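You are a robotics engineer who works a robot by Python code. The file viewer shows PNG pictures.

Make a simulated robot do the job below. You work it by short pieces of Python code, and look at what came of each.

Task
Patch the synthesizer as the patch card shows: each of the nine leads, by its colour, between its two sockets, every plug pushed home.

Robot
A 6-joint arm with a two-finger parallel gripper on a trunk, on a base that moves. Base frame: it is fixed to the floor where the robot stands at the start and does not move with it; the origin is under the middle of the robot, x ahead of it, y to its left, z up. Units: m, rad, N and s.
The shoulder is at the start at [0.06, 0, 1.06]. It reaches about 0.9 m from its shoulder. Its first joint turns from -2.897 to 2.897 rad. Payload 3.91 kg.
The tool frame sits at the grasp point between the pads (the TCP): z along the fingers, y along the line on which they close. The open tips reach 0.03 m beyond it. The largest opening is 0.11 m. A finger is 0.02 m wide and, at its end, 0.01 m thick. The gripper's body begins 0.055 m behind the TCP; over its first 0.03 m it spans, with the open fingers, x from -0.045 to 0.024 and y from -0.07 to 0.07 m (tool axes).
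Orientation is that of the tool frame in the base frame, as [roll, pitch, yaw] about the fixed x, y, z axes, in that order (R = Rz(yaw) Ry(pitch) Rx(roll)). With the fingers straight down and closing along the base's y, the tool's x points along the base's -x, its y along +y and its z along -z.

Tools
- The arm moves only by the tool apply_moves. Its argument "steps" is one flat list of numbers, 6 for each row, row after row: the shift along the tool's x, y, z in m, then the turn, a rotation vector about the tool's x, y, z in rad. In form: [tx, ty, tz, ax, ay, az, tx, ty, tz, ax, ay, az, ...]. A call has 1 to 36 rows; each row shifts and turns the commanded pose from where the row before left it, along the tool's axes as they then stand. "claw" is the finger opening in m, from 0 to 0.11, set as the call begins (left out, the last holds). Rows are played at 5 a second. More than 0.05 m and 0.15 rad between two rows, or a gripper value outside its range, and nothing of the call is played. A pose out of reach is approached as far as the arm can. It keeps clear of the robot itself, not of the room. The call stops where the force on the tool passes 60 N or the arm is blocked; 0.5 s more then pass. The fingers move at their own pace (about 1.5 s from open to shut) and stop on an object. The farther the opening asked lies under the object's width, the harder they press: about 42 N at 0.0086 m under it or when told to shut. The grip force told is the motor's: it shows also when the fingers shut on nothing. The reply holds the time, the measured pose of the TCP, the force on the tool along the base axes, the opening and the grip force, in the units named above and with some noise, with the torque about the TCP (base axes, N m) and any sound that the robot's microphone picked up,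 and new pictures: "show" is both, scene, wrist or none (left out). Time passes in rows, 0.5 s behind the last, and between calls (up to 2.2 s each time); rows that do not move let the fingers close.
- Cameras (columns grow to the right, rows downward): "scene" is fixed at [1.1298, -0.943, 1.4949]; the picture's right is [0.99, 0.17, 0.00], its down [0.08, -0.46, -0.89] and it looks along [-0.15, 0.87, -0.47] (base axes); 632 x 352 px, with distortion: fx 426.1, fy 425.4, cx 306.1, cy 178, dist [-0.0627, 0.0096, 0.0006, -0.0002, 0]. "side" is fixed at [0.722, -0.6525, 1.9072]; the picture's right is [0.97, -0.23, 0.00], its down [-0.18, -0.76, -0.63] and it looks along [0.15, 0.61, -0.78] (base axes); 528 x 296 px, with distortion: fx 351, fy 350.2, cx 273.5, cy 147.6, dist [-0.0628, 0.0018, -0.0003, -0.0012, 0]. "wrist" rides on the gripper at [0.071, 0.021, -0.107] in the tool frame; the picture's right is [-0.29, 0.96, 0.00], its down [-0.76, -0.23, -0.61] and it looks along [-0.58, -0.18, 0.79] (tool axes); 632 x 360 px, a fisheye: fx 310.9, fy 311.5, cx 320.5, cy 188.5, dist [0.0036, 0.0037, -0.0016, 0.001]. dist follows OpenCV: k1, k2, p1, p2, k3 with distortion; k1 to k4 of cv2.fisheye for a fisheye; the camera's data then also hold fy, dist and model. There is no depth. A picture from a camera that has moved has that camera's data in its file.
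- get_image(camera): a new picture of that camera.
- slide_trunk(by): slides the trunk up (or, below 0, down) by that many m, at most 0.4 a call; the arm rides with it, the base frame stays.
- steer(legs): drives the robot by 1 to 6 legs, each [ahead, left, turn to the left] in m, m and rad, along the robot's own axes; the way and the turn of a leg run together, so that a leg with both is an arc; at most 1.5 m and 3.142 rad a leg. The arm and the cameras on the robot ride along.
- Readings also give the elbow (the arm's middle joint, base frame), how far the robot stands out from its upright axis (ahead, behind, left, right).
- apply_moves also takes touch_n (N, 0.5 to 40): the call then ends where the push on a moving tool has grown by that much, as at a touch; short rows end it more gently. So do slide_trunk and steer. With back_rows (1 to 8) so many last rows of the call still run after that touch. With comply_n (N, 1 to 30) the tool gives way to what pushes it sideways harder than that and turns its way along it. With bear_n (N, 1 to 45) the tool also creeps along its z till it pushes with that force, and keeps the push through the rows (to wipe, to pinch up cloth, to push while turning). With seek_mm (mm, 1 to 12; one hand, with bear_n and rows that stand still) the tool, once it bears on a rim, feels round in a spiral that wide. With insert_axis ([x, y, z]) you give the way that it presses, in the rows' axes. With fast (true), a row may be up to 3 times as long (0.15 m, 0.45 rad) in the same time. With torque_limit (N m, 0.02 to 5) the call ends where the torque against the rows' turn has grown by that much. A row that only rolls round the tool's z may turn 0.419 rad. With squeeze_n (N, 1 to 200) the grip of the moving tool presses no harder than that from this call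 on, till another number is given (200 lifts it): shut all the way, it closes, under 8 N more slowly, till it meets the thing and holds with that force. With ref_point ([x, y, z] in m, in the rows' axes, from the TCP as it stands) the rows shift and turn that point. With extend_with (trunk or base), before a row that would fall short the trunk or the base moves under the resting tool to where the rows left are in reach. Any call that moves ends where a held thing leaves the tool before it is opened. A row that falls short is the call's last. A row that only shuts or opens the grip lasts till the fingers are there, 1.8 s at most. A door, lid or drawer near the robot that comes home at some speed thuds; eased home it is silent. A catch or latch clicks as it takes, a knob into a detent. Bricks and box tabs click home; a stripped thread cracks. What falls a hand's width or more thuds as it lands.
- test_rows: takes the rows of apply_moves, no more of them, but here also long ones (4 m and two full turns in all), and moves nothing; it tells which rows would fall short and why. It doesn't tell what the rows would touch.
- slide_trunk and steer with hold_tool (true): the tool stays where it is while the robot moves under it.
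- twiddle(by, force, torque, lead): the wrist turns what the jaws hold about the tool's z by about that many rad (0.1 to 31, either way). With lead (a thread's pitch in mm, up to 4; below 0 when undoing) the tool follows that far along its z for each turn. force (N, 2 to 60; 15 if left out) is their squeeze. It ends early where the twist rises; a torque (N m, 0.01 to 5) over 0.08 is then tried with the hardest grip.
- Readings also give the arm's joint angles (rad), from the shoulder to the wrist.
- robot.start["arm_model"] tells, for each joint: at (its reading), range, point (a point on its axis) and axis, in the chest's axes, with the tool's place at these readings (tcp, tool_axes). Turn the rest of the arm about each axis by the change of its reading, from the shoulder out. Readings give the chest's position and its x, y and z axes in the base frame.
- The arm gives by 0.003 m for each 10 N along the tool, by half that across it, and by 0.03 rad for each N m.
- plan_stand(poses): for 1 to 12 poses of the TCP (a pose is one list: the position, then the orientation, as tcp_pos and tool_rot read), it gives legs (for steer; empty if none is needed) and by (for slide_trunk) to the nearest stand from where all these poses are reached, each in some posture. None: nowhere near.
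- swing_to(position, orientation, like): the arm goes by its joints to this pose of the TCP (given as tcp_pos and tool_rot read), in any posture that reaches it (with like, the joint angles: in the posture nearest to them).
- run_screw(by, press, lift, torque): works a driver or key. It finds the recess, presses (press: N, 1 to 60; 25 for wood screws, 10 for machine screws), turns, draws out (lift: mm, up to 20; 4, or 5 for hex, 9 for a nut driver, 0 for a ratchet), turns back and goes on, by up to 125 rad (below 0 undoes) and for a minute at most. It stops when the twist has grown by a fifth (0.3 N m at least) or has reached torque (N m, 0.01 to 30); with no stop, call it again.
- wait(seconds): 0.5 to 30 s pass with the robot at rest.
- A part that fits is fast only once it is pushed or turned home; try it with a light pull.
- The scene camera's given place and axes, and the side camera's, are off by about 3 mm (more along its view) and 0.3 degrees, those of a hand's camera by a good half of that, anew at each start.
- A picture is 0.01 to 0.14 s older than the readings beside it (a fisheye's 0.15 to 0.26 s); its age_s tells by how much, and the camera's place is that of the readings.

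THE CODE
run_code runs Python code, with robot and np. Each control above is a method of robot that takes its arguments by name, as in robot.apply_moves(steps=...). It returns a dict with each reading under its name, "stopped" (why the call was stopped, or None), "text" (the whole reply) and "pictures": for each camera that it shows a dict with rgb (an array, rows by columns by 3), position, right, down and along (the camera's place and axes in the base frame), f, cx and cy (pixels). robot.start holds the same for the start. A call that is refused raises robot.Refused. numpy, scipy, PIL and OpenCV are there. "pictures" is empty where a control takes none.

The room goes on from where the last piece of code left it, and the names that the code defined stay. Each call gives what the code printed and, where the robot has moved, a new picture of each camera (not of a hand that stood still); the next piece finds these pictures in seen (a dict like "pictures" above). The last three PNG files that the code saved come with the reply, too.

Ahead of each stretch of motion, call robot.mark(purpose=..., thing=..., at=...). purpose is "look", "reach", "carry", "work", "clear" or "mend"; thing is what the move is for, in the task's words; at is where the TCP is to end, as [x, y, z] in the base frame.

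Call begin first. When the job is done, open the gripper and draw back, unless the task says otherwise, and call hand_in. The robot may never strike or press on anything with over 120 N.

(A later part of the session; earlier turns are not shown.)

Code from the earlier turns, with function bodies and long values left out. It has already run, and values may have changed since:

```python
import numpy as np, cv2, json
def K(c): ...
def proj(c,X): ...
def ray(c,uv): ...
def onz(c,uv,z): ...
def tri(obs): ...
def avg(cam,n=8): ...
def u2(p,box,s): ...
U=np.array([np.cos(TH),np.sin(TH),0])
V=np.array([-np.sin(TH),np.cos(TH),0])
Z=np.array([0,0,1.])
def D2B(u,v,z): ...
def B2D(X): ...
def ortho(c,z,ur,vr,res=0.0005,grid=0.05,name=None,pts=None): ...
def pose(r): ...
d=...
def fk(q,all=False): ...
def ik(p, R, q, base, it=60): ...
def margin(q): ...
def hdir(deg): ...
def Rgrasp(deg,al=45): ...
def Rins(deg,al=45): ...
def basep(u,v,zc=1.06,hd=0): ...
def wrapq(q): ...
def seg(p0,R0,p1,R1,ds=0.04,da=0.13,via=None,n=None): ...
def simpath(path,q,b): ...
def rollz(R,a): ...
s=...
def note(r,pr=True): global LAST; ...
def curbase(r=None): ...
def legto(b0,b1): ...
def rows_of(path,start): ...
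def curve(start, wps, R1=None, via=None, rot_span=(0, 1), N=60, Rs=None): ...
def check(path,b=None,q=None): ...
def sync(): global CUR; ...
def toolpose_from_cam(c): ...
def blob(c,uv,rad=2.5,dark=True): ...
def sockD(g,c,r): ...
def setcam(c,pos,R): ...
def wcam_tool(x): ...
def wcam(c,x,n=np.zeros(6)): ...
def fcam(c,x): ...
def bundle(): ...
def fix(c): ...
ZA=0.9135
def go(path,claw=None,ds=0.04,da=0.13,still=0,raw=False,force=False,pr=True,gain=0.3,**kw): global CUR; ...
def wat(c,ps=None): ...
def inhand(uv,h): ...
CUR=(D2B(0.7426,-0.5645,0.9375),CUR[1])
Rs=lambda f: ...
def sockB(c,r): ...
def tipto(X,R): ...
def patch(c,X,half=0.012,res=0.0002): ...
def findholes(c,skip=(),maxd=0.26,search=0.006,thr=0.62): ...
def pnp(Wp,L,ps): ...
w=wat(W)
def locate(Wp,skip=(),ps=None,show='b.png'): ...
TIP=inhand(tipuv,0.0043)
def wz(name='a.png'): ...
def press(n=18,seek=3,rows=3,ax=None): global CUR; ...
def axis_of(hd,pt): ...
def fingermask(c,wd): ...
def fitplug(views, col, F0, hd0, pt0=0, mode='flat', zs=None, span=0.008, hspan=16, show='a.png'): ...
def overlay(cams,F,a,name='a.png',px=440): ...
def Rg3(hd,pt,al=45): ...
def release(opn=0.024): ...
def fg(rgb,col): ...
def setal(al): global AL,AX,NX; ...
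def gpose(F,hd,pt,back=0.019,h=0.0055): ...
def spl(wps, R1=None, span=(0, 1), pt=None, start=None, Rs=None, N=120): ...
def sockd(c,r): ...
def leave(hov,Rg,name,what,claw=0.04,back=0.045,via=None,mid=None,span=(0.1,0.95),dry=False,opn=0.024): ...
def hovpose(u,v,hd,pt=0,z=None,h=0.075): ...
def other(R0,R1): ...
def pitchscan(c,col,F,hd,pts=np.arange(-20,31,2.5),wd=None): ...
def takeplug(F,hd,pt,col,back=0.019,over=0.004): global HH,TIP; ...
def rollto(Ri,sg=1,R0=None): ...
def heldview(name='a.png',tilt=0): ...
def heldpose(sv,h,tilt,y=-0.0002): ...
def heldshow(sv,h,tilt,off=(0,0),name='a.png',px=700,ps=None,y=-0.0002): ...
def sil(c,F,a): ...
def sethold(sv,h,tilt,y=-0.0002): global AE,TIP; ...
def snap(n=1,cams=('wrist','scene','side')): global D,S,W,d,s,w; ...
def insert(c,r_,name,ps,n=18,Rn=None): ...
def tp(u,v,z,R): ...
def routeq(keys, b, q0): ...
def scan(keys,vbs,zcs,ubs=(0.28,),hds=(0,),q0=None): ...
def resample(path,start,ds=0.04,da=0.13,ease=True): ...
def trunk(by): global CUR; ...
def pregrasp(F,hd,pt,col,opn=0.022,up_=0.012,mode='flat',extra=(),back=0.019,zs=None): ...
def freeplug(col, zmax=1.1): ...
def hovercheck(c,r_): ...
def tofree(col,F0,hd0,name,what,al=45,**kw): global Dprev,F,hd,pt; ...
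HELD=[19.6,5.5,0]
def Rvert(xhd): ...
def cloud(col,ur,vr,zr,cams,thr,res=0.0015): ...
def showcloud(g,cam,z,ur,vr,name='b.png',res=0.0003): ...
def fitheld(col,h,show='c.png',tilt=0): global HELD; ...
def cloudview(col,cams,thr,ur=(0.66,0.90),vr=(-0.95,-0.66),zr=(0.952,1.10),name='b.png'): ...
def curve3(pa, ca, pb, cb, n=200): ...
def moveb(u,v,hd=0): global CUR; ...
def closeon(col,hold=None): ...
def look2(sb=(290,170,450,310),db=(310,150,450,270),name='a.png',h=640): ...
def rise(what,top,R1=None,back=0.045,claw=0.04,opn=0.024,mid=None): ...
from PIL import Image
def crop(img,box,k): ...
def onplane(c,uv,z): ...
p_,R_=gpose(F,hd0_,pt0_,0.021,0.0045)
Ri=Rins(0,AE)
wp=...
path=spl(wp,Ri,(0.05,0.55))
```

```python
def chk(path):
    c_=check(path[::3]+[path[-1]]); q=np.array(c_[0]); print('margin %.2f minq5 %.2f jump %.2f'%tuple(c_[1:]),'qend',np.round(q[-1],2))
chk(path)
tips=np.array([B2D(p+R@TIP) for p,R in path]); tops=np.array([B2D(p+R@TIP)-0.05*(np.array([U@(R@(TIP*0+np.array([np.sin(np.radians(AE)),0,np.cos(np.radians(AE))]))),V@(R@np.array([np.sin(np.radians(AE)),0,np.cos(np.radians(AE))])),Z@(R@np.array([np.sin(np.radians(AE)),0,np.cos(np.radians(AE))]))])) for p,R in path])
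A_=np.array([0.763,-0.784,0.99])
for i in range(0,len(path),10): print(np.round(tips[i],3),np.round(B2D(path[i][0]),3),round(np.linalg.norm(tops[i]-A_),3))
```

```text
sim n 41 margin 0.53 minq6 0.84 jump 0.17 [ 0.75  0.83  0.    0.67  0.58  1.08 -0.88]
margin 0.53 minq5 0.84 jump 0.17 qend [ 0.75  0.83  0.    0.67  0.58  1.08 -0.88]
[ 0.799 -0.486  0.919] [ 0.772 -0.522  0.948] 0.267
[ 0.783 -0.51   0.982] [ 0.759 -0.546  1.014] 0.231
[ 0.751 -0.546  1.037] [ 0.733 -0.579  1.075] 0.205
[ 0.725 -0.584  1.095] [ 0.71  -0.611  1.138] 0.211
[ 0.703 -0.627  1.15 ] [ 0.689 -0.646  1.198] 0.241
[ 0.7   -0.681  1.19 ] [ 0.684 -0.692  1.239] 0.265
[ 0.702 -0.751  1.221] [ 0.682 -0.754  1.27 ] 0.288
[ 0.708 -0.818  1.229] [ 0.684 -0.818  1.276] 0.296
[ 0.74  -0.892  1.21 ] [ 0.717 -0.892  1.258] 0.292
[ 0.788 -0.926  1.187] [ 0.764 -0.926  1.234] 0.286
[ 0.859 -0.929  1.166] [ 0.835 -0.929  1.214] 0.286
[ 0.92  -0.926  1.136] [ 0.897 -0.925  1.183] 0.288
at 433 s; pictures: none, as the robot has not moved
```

```python
b=sockd(4,1)
robot.mark(purpose='carry',thing='white lead, second plug to FILTER SWEEP',at=[float(x) for x in tp(b[0],b[1],b[2]+0.007,Ri)[0]])
wp=[(0.795,-0.495,0.95),(0.745,-0.555,1.05),(0.70,-0.65,1.17),(0.705,-0.80,1.23),(0.78,-0.925,1.19),(0.90,-0.935,1.145),(0.965,-0.90,1.08),(0.955,-0.882,1.04)]
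path=spl(wp,Ri,(0.05,0.5))
go(path,ds=0.03,still=1)
snap()
look2()
```

```text
sim n 38 margin 0.51 minq6 0.85 jump 0.18 [ 0.74  0.8   0.    0.87  0.63  0.94 -0.98]
t 440.9 tcpD [ 0.9385 -0.8925  1.108 ] F [0.5, -0.6, 0.6] M [0.03, 0.01, -0.01] w 0.0105 42.1 q [0.745, 0.819, 0.0, 0.771, 0.602, 1.005, -0.925] stop None
   | joints allow a turn about the tool's z of: [3.84, -2.094]
   err mm [-0.6 -1.7 -0.2] deg [ 0.14  0.12 -0.11]
t 441.6 tcpD [ 0.9318 -0.8829  1.0884] F [0.2, 0.0, 0.1] M [0.0, -0.04, -0.02] w 0.0105 41.7 q [0.742, 0.792, 0.0, 0.881, 0.634, 0.935, -0.979] stop None
   | joints allow a turn about the tool's z of: [3.84, -1.92]
   err mm [ 0.4 -1.1  0.9] deg [ 0.21  0.03 -0.05]
at 442 s; pictures: scene, wrist, side, a.png
```

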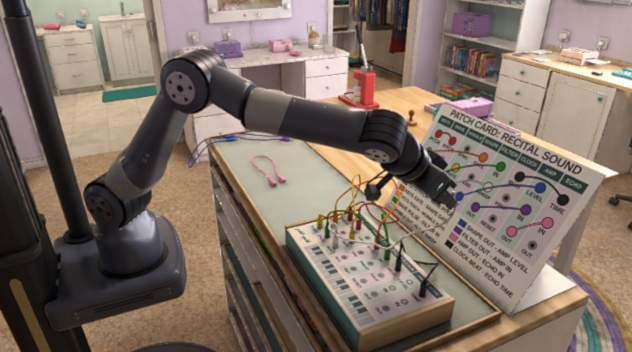

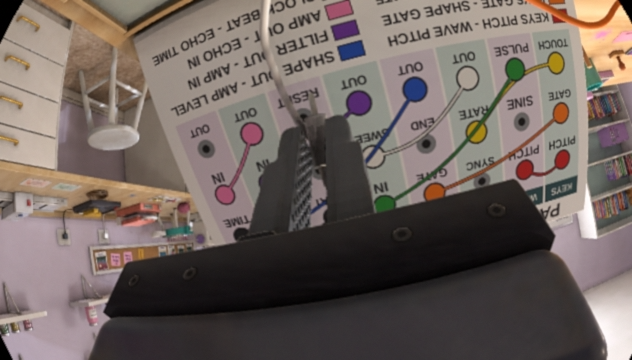

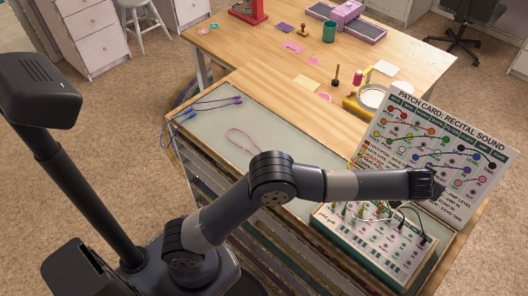

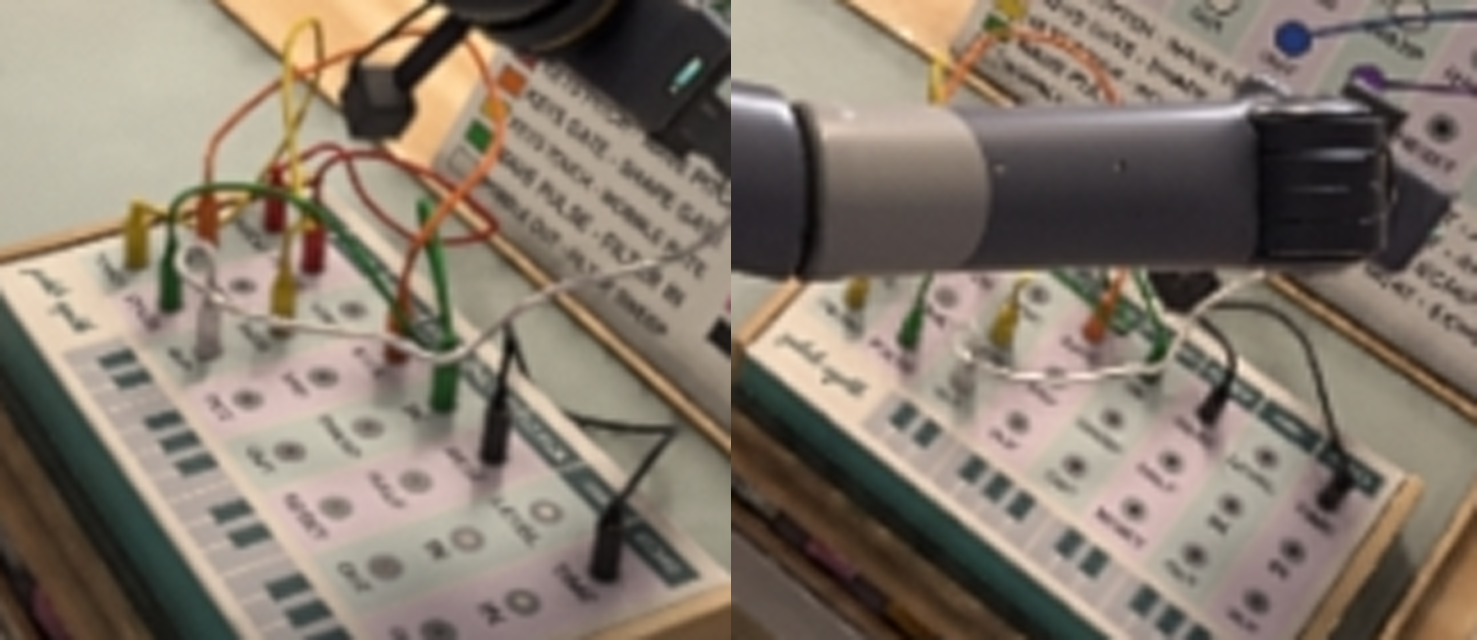

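```python
A=crop(s['rgb'],(405,170,485,250),8); C=crop(w['rgb'],(230,0,390,240),3)
im=Image.new('RGB',(1120,720)); im.paste(A,(0,0)); im.paste(C,(640,0)); im.save('b.png')
heldshow(*HELD)
k=640/140
def S_(x,y): return (290+(x+.5)/k-.5,170+(y+.5)/k-.5)
k2=640/120
def D_(x,y): return (310+(x-731+.5)/k2-.5,150+(y+.5)/k2-.5)
pa=[S_(*p) for p in [(195,290),(240,315),(300,325),(380,335),(440,357),(470,345),(510,310),(590,280),(670,260),(725,225)]]
pb=[D_(*p) for p in [(955,352),(1000,372),(1060,380),(1120,376),(1160,365),(1180,325),(1220,298),(1270,270)]]
r_=curve3(pa,s,pb,d)
print(type(r_))
```

```text
<class 'numpy.ndarray'>
at 442 s; pictures: b.png, a.png
```

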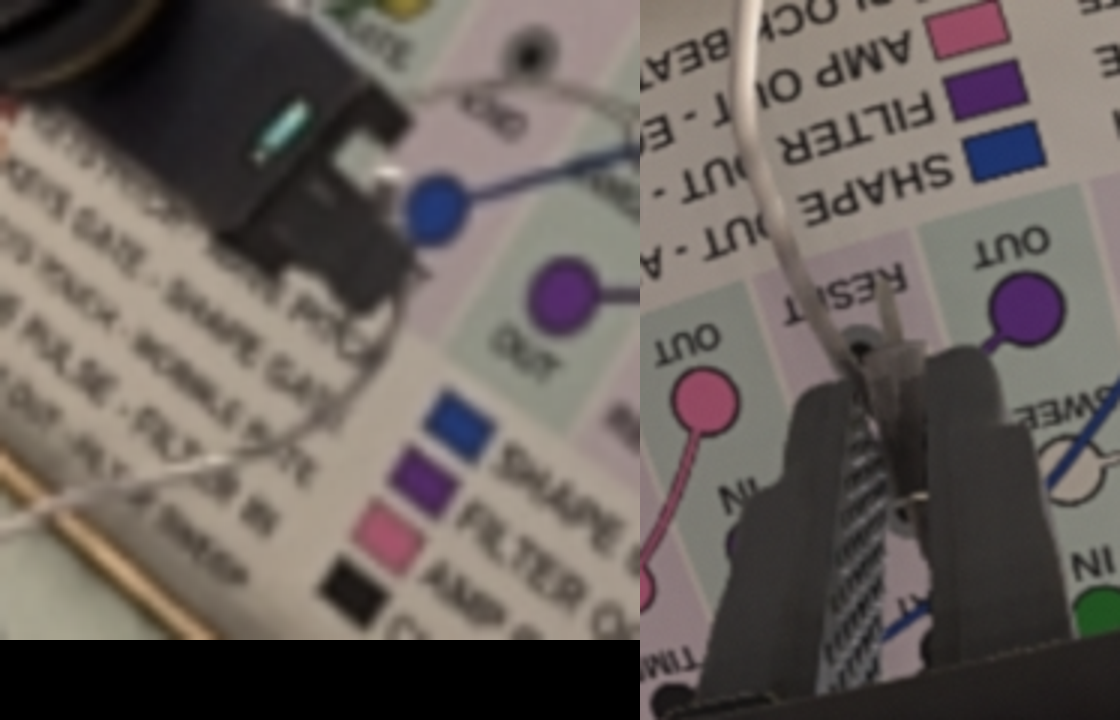

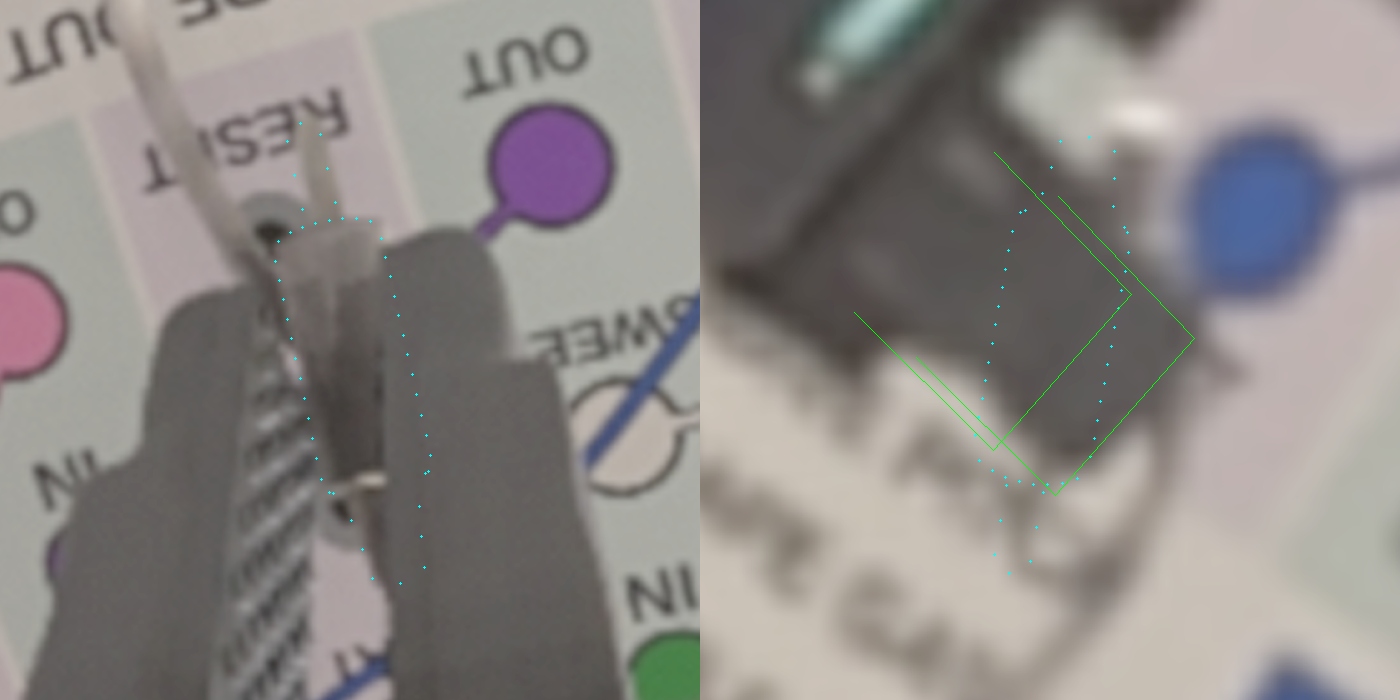

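```python
print(r_.shape); print(np.round(r_[::max(1,len(r_)//16)],3))
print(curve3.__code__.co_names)
```

```text
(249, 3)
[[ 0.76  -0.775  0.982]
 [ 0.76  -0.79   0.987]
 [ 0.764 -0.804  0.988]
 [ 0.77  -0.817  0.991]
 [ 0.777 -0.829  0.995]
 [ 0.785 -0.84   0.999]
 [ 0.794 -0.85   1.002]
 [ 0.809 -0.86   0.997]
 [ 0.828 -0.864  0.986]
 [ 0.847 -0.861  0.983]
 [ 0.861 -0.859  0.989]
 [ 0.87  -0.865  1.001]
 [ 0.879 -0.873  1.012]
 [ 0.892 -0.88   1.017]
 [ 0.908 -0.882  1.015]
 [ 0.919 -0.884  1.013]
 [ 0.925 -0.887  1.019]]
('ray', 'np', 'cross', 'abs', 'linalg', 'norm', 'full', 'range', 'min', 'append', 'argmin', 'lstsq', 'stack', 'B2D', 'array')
at 442 s; pictures: none, as the robot has not moved
```

```python
path=spl([(0.948,-0.897,1.012),(0.905,-0.897,1.022),(0.855,-0.887,1.035),(0.812,-0.884,1.025)],Ri)
go(path,ds=0.02,still=1)
snap()
look2()
```

```text
sim n 11 margin 0.83 minq6 0.91 jump 0.06 [ 0.95  0.55  0.    1.32  0.8   0.92 -1.33]
t 444.8 tcpD [ 0.7883 -0.8822  1.0727] F [0.4, 0.4, 0.9] M [0.0, 0.04, 0.02] w 0.0105 42.3 q [0.946, 0.545, 0.0, 1.332, 0.808, 0.916, -1.335] stop None
   | joints allow a turn about the tool's z of: [4.363, -1.571]
   err mm [-0.1  1.6  0.2] deg [ 0.21  0.03 -0.05]
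at 445 s; pictures: scene, wrist, side, a.png
```

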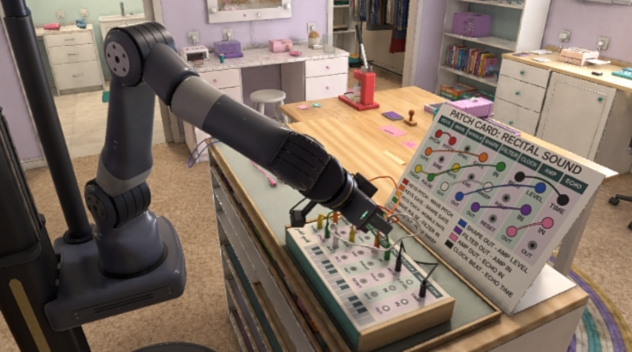

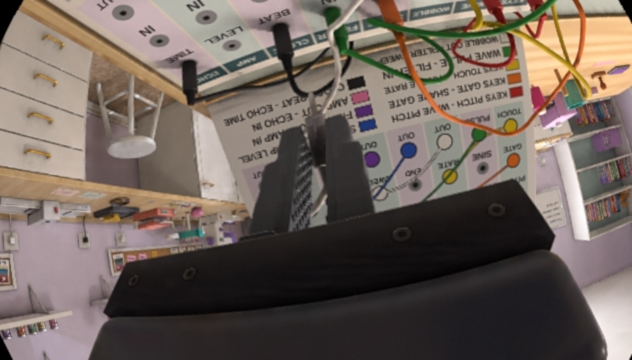

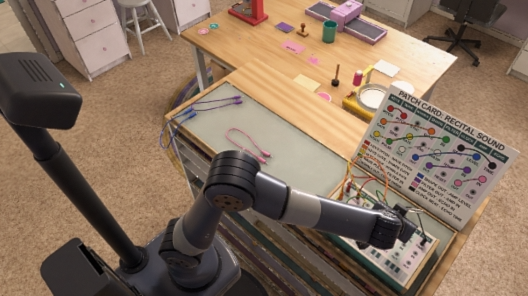

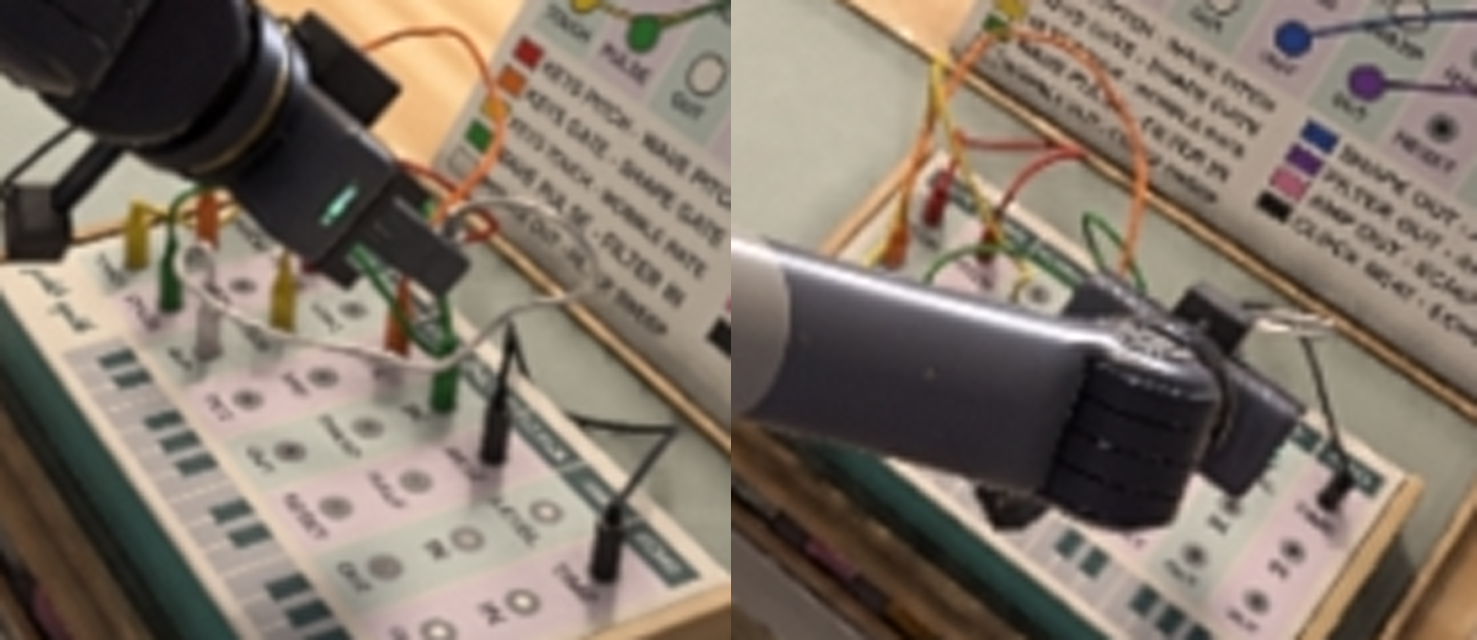

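```python
path=spl([(0.800,-0.882,1.0),(0.798,-0.876,0.973),(0.80,-0.866,0.963),(b[0],b[1],b[2]+0.007)],Ri)
go(path,ds=0.012,still=2)
ps=hovercheck(4,1)
look2(name='c.png')
```

```text
sim n 9 margin 1.09 minq6 0.78 jump 0.03 [ 0.93  0.58  0.    1.5   0.94  0.78 -1.53]
t 447.1 tcpD [ 0.7782 -0.8608  1.008 ] F [0.0, -0.4, -0.1] M [-0.03, -0.01, 0.0] w 0.0105 42.4 q [0.935, 0.569, 0.0, 1.51, 0.944, 0.778, -1.534] stop None
   | mean force: [0.3, -0.15, -0.29]
   | joints allow a turn about the tool's z of: [4.538, -1.396]
   err mm [ 0.6 -1.5 -0.1] deg [ 0.21  0.03 -0.05]
pnp n 11 shift mm [ 0.48 -0.5   0.57] rot deg [ 0.11 -0.05 -0.12] res [0.1 0.2 0.1 0.3 0.1 0.5 0.1 0.1 0.  0.1 0.1]
pnp n 11 shift mm [ 0.52 -0.45  0.53] rot deg [ 0.08 -0.07 -0.16] res [0.2 0.  0.  0.4 0.  0.5 0.2 0.  0.  0.1 0. ]
tip-socket mm [ 0.7936 -0.8638  7.5493]
at 447 s; pictures: scene, wrist, side, b.png, a.png, c.png
```

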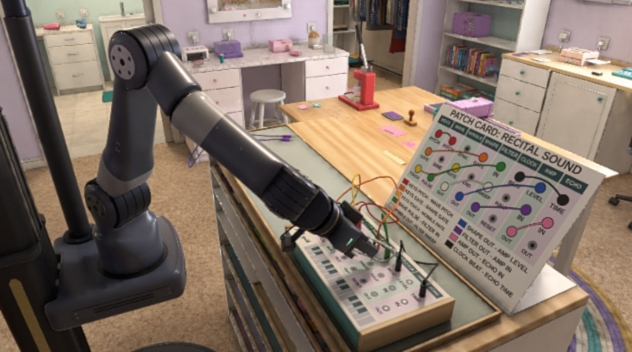

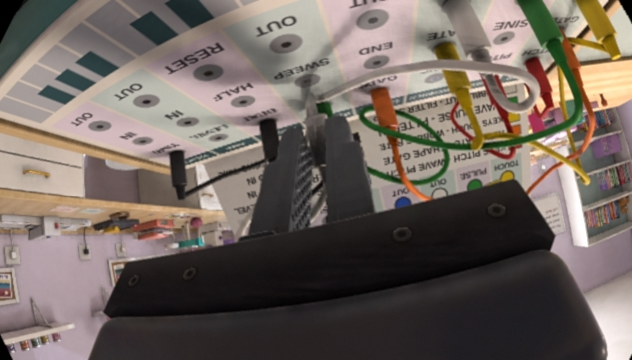

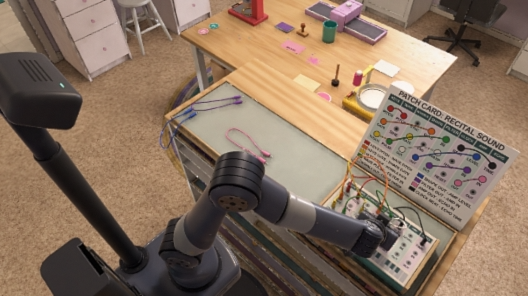

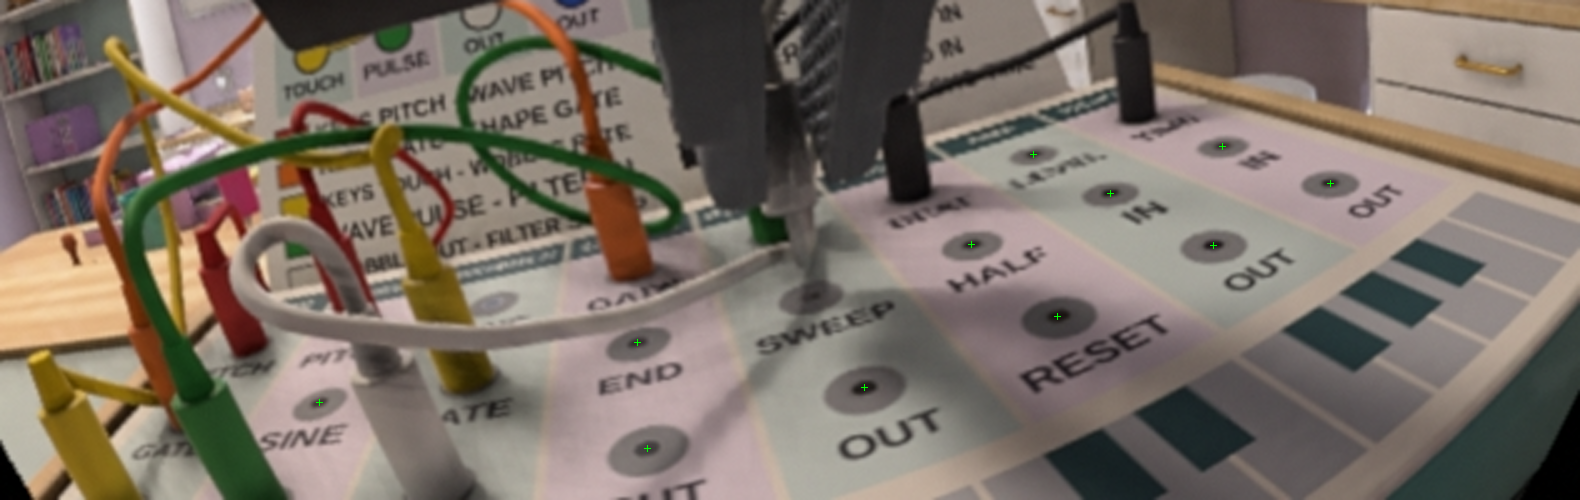

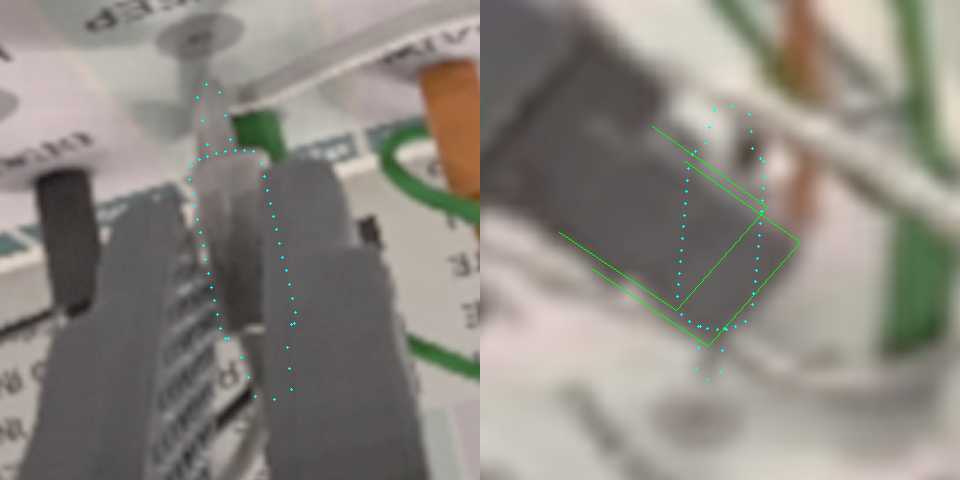

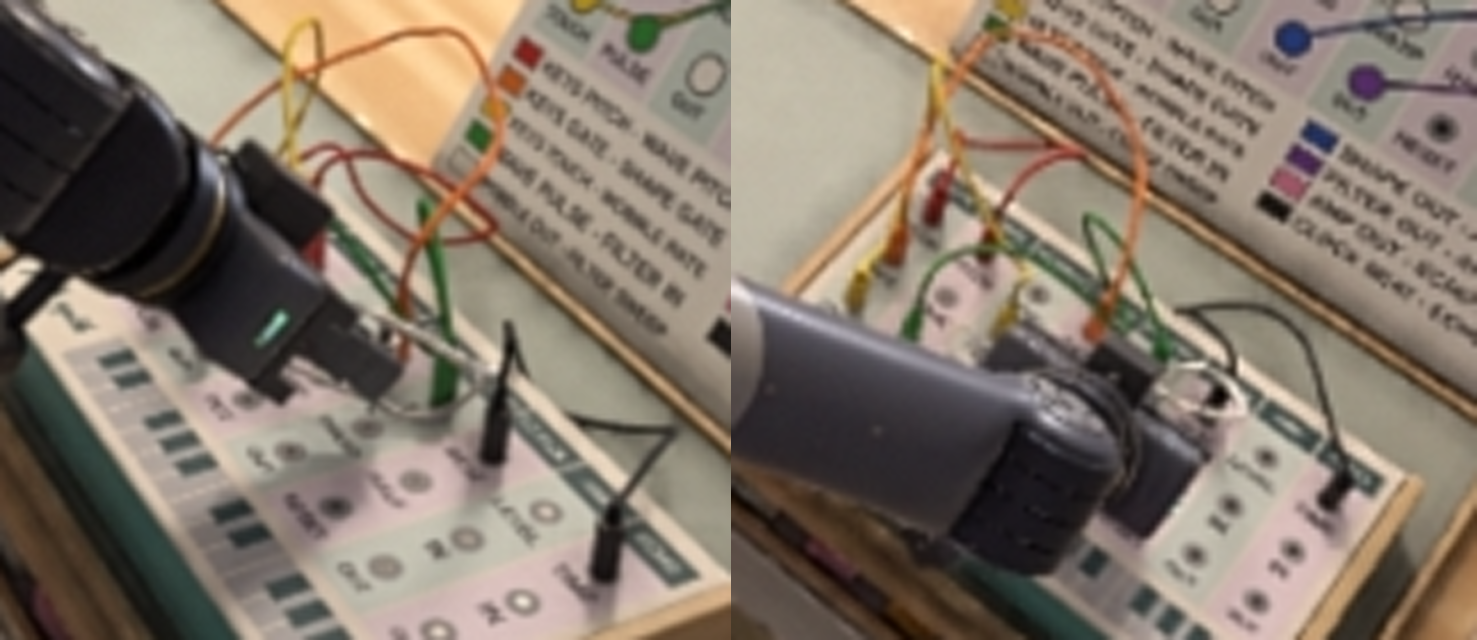

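```python
A=crop(s['rgb'],(345,230,405,280),12); C=crop(w['rgb'],(280,50,400,150),6)
im=Image.new('RGB',(1440,600)); im.paste(A,(0,0)); im.paste(C,(720,0)); im.save('b.png')
```

```text
at 447 s; pictures: b.png
```

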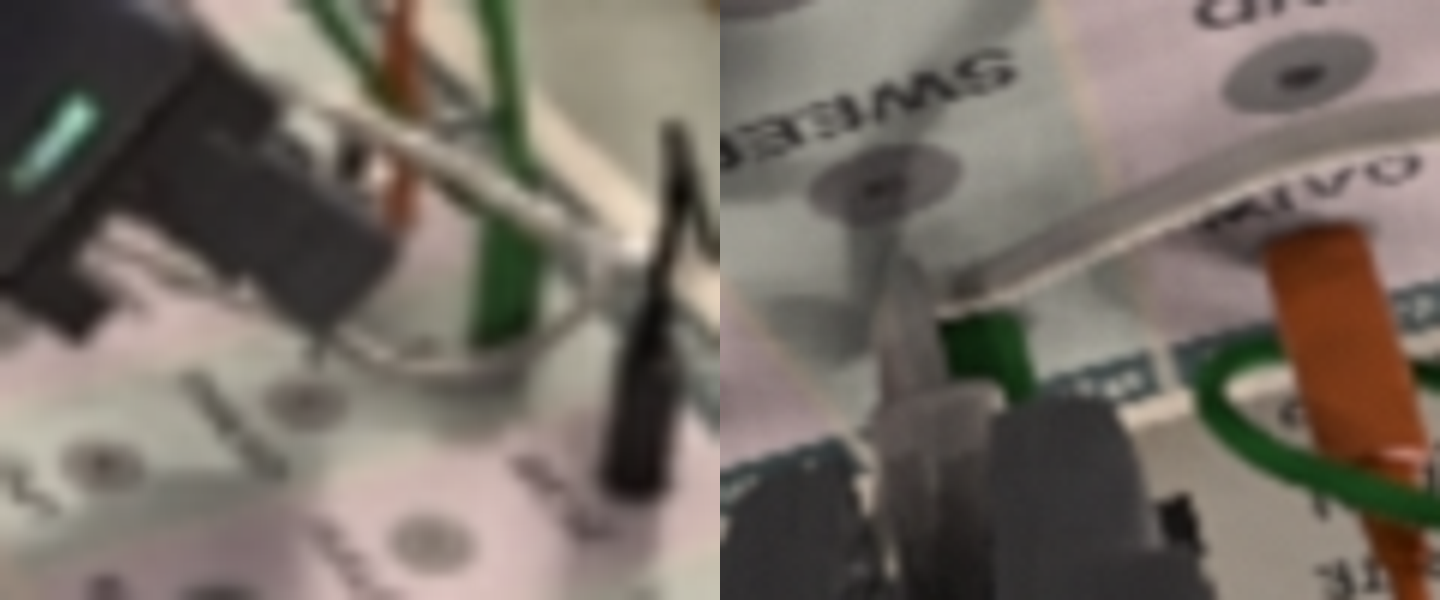

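```python
pa=[(345+(x+.5)/12-.5,230+(y+.5)/12-.5) for x,y in [(110,235),(200,280),(270,310),(340,342),(400,368),(450,374),(510,355),(560,320),(595,290)]]
pb=[(280+(x-720+.5)/6-.5,50+(y+.5)/6-.5) for x,y in [(1435,115),(1300,148),(1200,190),(1100,240),(1000,280),(940,305),(900,330),(880,370)]]
r_=curve3(pa,s,pb,w)
dd=r_-b; print(np.round(dd[::max(1,len(r_)//18)]*1e3,1)); print(np.min(np.hypot(dd[:,0],dd[:,1])))
```

```text
[[-11.2  45.6   8.9]
 [-13.4  41.9  10.8]
 [-15.6  38.3  12.9]
 [-16.4  34.7  14.1]
 [-14.8  31.2  13.8]
 [-13.2  27.6  13.8]
 [-11.1  23.9  13.6]
 [ -9.5  20.2  13.8]
 [ -6.5  16.4  13.2]
 [ -2.2  12.2  11.7]
 [  2.4   7.8  10. ]
 [  6.2   3.2   8.8]
 [  9.4  -1.5   8.1]
 [ 15.5  -4.    5.6]
 [ 22.8  -5.1   2.4]
 [ 28.3  -8.2   3.5]
 [ 34.9  -8.7   3.1]
 [ 41.1  -8.5   2.7]
 [ 46.9  -8.2   2.8]]
0.006870791365982673
at 447 s; pictures: none, as the robot has not moved
```

```python
insert(4,1,'white plug into FILTER SWEEP',ps)
Image.fromarray(w['rgb'][::-1,::-1][160:360]).resize((1580,500),Image.BICUBIC).save('b.png')
look2(name='c.png')
```

```text
sim n 2 margin 1.14 minq6 0.77 jump 0.02 [ 0.94  0.59  0.    1.51  0.96  0.77 -1.56]
   err mm [ 2.2  0.3 -0.3] deg [ 0.14  0.02 -0.03]
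t 451.8 tcpD [ 0.774  -0.8596  0.9849] F [-4.0, 0.0, 1.6] M [0.07, 0.07, 0.04] w 0.0105 41.4 q [0.962, 0.609, 0.0, 1.58, 1.168, 0.749, -1.784] stop stopped in row 3: it sank and bears again, or is held from two sides; the commanded pose is now the measured one
   | mean force: [-1.23, -0.93, 7.54]
   | joints allow a turn about the tool's z of: [4.712, -1.222]
   | the tool went since the first touch: [-0.0025, -0.0013, -0.0111]
   | heard: snap
   | stopped in row 3: it sank and bears again, or is held from two sides; the commanded pose is now the measured one
moved mm [ -5.2109  -0.988  -15.8   ]
no pnp operands could not be broadcast together with shapes (1,0) (3,)
at 452 s; pictures: scene, wrist, side, b.png, c.png
```

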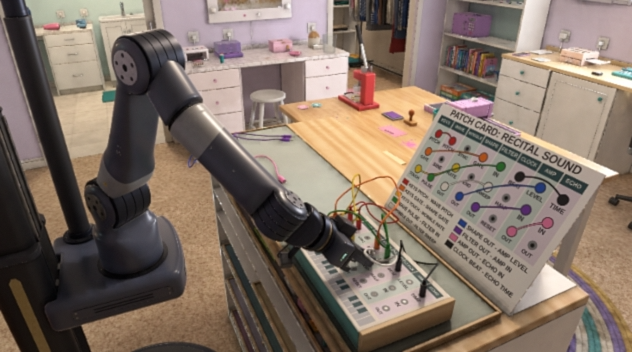

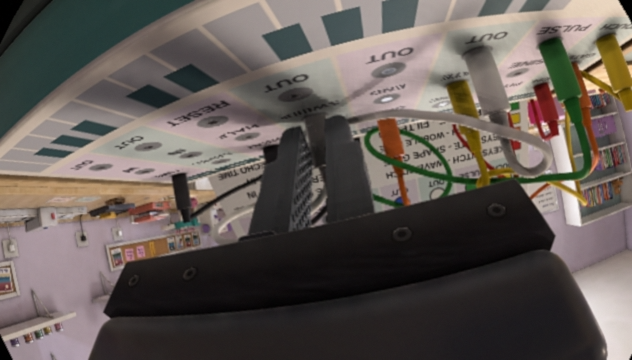

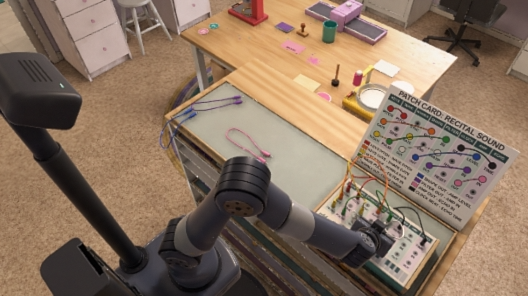

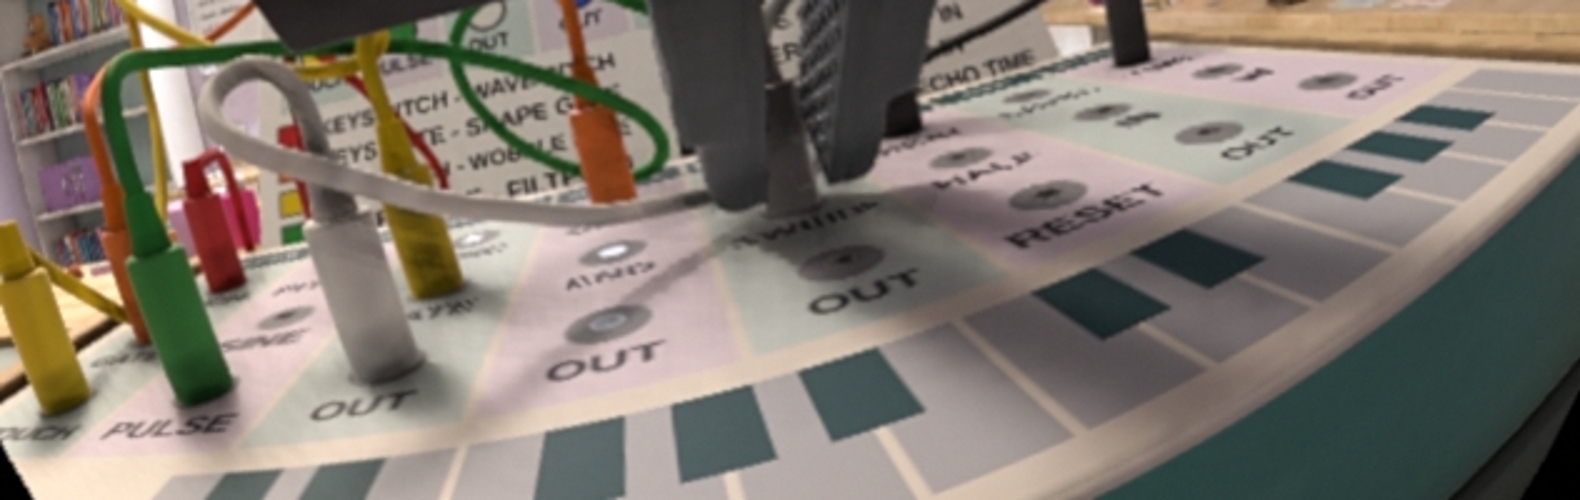

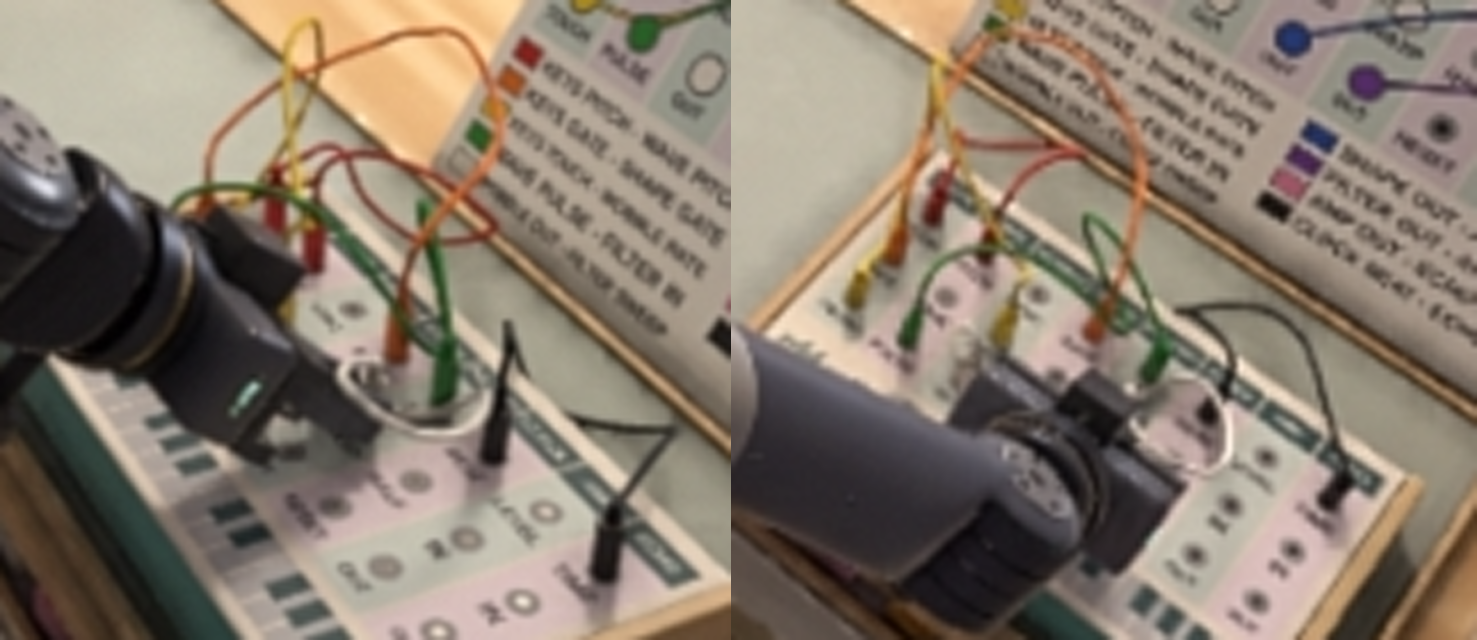

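```python
ortho(d,ZA,(0.60,1.0),(-0.22,0.06),res=0.0004,name='a.png')
setal(45)
hov,Rg=hovpose(0.731,-0.045,0)
g=gpose(D2B(0.75,-0.045,ZA),0,0)
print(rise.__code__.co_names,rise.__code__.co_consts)
scan([(hov,Rg),g,(hov+Z*0.1,Rg)],[-0.1,-0.18,-0.26,-0.34,-0.42],[0.96,1.02,1.08],ubs=(0.305,),q0=np.array([0.3,0.4,0,1.8,0.5,0.9,2.0]))
```

```text
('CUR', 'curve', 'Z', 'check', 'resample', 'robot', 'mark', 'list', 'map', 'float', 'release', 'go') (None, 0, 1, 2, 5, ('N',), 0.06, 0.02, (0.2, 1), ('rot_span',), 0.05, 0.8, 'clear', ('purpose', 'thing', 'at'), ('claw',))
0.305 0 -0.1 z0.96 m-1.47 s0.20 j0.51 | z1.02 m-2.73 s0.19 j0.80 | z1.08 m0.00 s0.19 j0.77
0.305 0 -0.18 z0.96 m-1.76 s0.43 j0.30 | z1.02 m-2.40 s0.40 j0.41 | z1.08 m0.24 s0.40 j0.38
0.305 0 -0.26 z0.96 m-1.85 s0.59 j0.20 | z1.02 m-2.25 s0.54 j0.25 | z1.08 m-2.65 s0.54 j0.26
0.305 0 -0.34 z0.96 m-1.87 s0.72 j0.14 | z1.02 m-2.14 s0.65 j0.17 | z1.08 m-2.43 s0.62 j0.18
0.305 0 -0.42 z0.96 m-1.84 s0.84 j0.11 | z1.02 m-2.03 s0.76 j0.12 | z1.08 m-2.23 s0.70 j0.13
at 452 s; pictures: a.png
```

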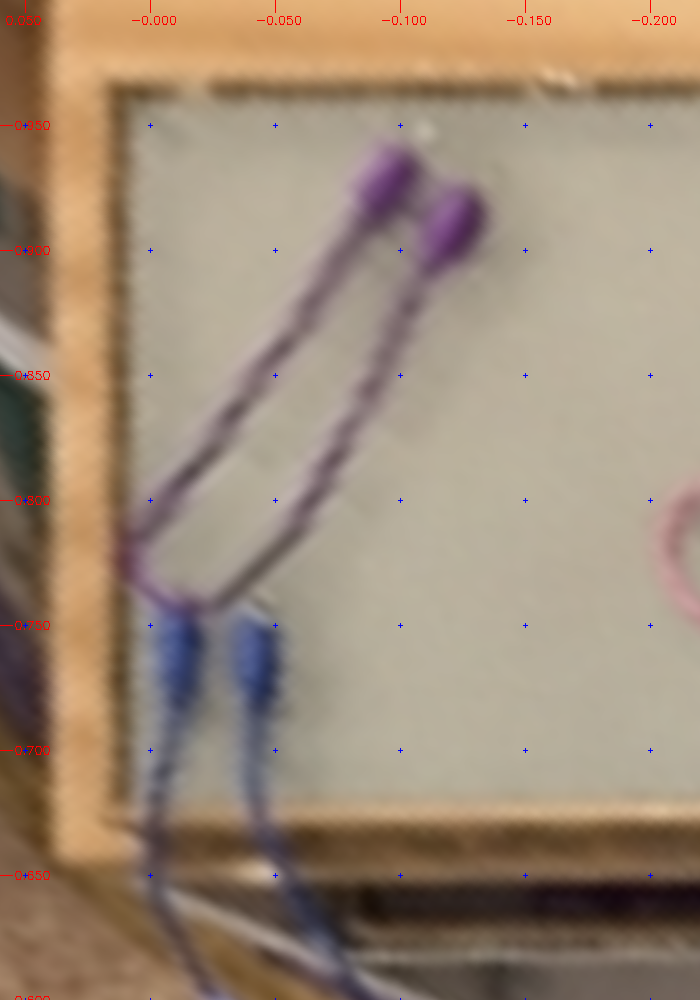

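```python
hov,Rg=hovpose(0.733,-0.044,2)
from scipy.spatial.transform import Rotation as Rot
def halfroll(R0,R1,sg):
    Rr=R0@Rot.from_rotvec([0,0,sg*np.pi/2]).as_matrix()
    return Rr
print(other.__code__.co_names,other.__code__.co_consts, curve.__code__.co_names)
for sg in (1,-1):
    try:
        r_=leave(hov,Rg,'white plug in FILTER SWEEP','blue lead, first plug',0.04,via=halfroll(CUR[1],Rg,sg),mid=[D2B(0.71,-0.80,1.11),D2B(0.73,-0.45,1.14),D2B(0.73,-0.12,1.09)],dry=True)
        q=np.array(check(r_[::4])[0]); print(np.round(q[::3],2))
    except Exception as e: print(sg,e)
```

```text
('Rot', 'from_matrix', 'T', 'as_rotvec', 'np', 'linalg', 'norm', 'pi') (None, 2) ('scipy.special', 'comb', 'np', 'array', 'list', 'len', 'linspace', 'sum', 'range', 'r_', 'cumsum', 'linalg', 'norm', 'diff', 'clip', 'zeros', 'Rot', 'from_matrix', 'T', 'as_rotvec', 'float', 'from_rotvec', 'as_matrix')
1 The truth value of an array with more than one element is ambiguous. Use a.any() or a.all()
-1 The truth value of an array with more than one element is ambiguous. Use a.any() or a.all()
at 452 s; pictures: none, as the robot has not moved
```

```python
o=other(CUR[1],Rg); print(o)
for via in (None,o):
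    try:
        r_=leave(hov,Rg,'white plug in FILTER SWEEP','blue lead, first plug',0.04,via=via,mid=[D2B(0.71,-0.80,1.11),D2B(0.73,-0.45,1.14),D2B(0.73,-0.12,1.09)],dry=True)
        q=np.array(check(r_[::2])[0]); print(np.round(q[::3],2))
    except Exception as e: print(e)
```

```text
[-0.1353 -0.0481 -3.1622]
sim n 31 margin -1.72 minq6 0.44 jump 0.44 [-1.13  0.67  0.    1.34 -0.89  0.94  4.72]
too many values to unpack (expected 2)
sim n 31 margin 0.56 minq6 0.41 jump 0.25 [-1.13  0.67  0.    1.34 -0.89  0.94 -1.57]
too many values to unpack (expected 2)
at 452 s; pictures: none, as the robot has not moved
```

```python
leave(hov,Rg,'white plug in FILTER SWEEP','blue lead, first plug',0.04,via=o,mid=[D2B(0.70,-0.80,1.11),D2B(0.73,-0.45,1.14),D2B(0.73,-0.12,1.09)],back=0.055)
F,hd,pt=fitplug([(w,0.04)],'blue',(0.752,-0.043,ZA),2,0,'flat',None,0.008,16)
look2(name='b.png')
Image.fromarray(w['rgb']).resize((1264,720),Image.BICUBIC).save('c.png')
```

```text
sim n 31 margin 0.56 minq6 0.41 jump 0.25 [-1.13  0.67  0.    1.34 -0.89  0.94 -1.57]
sim n 1 margin 1.08 minq6 0.75 jump 0.01 [ 0.96  0.61  0.    1.57  1.16  0.75 -1.78]
   err mm [ 2.6 -0.5 -0.4] deg [0. 0. 0.]
sim n 31 margin 0.56 minq6 0.41 jump 0.25 [-1.13  0.67  0.    1.34 -0.89  0.94 -1.56]
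t 459.7 tcpD [ 0.7197 -0.043   1.0079] F [-0.3, 0.1, -0.4] M [0.01, -0.03, 0.01] w 0.0406 0.0 q [-1.131, 0.675, 0.0, 1.337, -0.901, 0.939, -1.557] stop None
   | joints allow a turn about the tool's z of: [4.538, -1.396]
   err mm [ 0.5  1.5 -3. ] deg [-0.1  -0.18  0.07]
plug front [ 0.7511 -0.0457  0.9135] heading -0.9 pitch 0.0 score 27.6
at 460 s; pictures: scene, wrist, side, a.png, b.png, c.png
```

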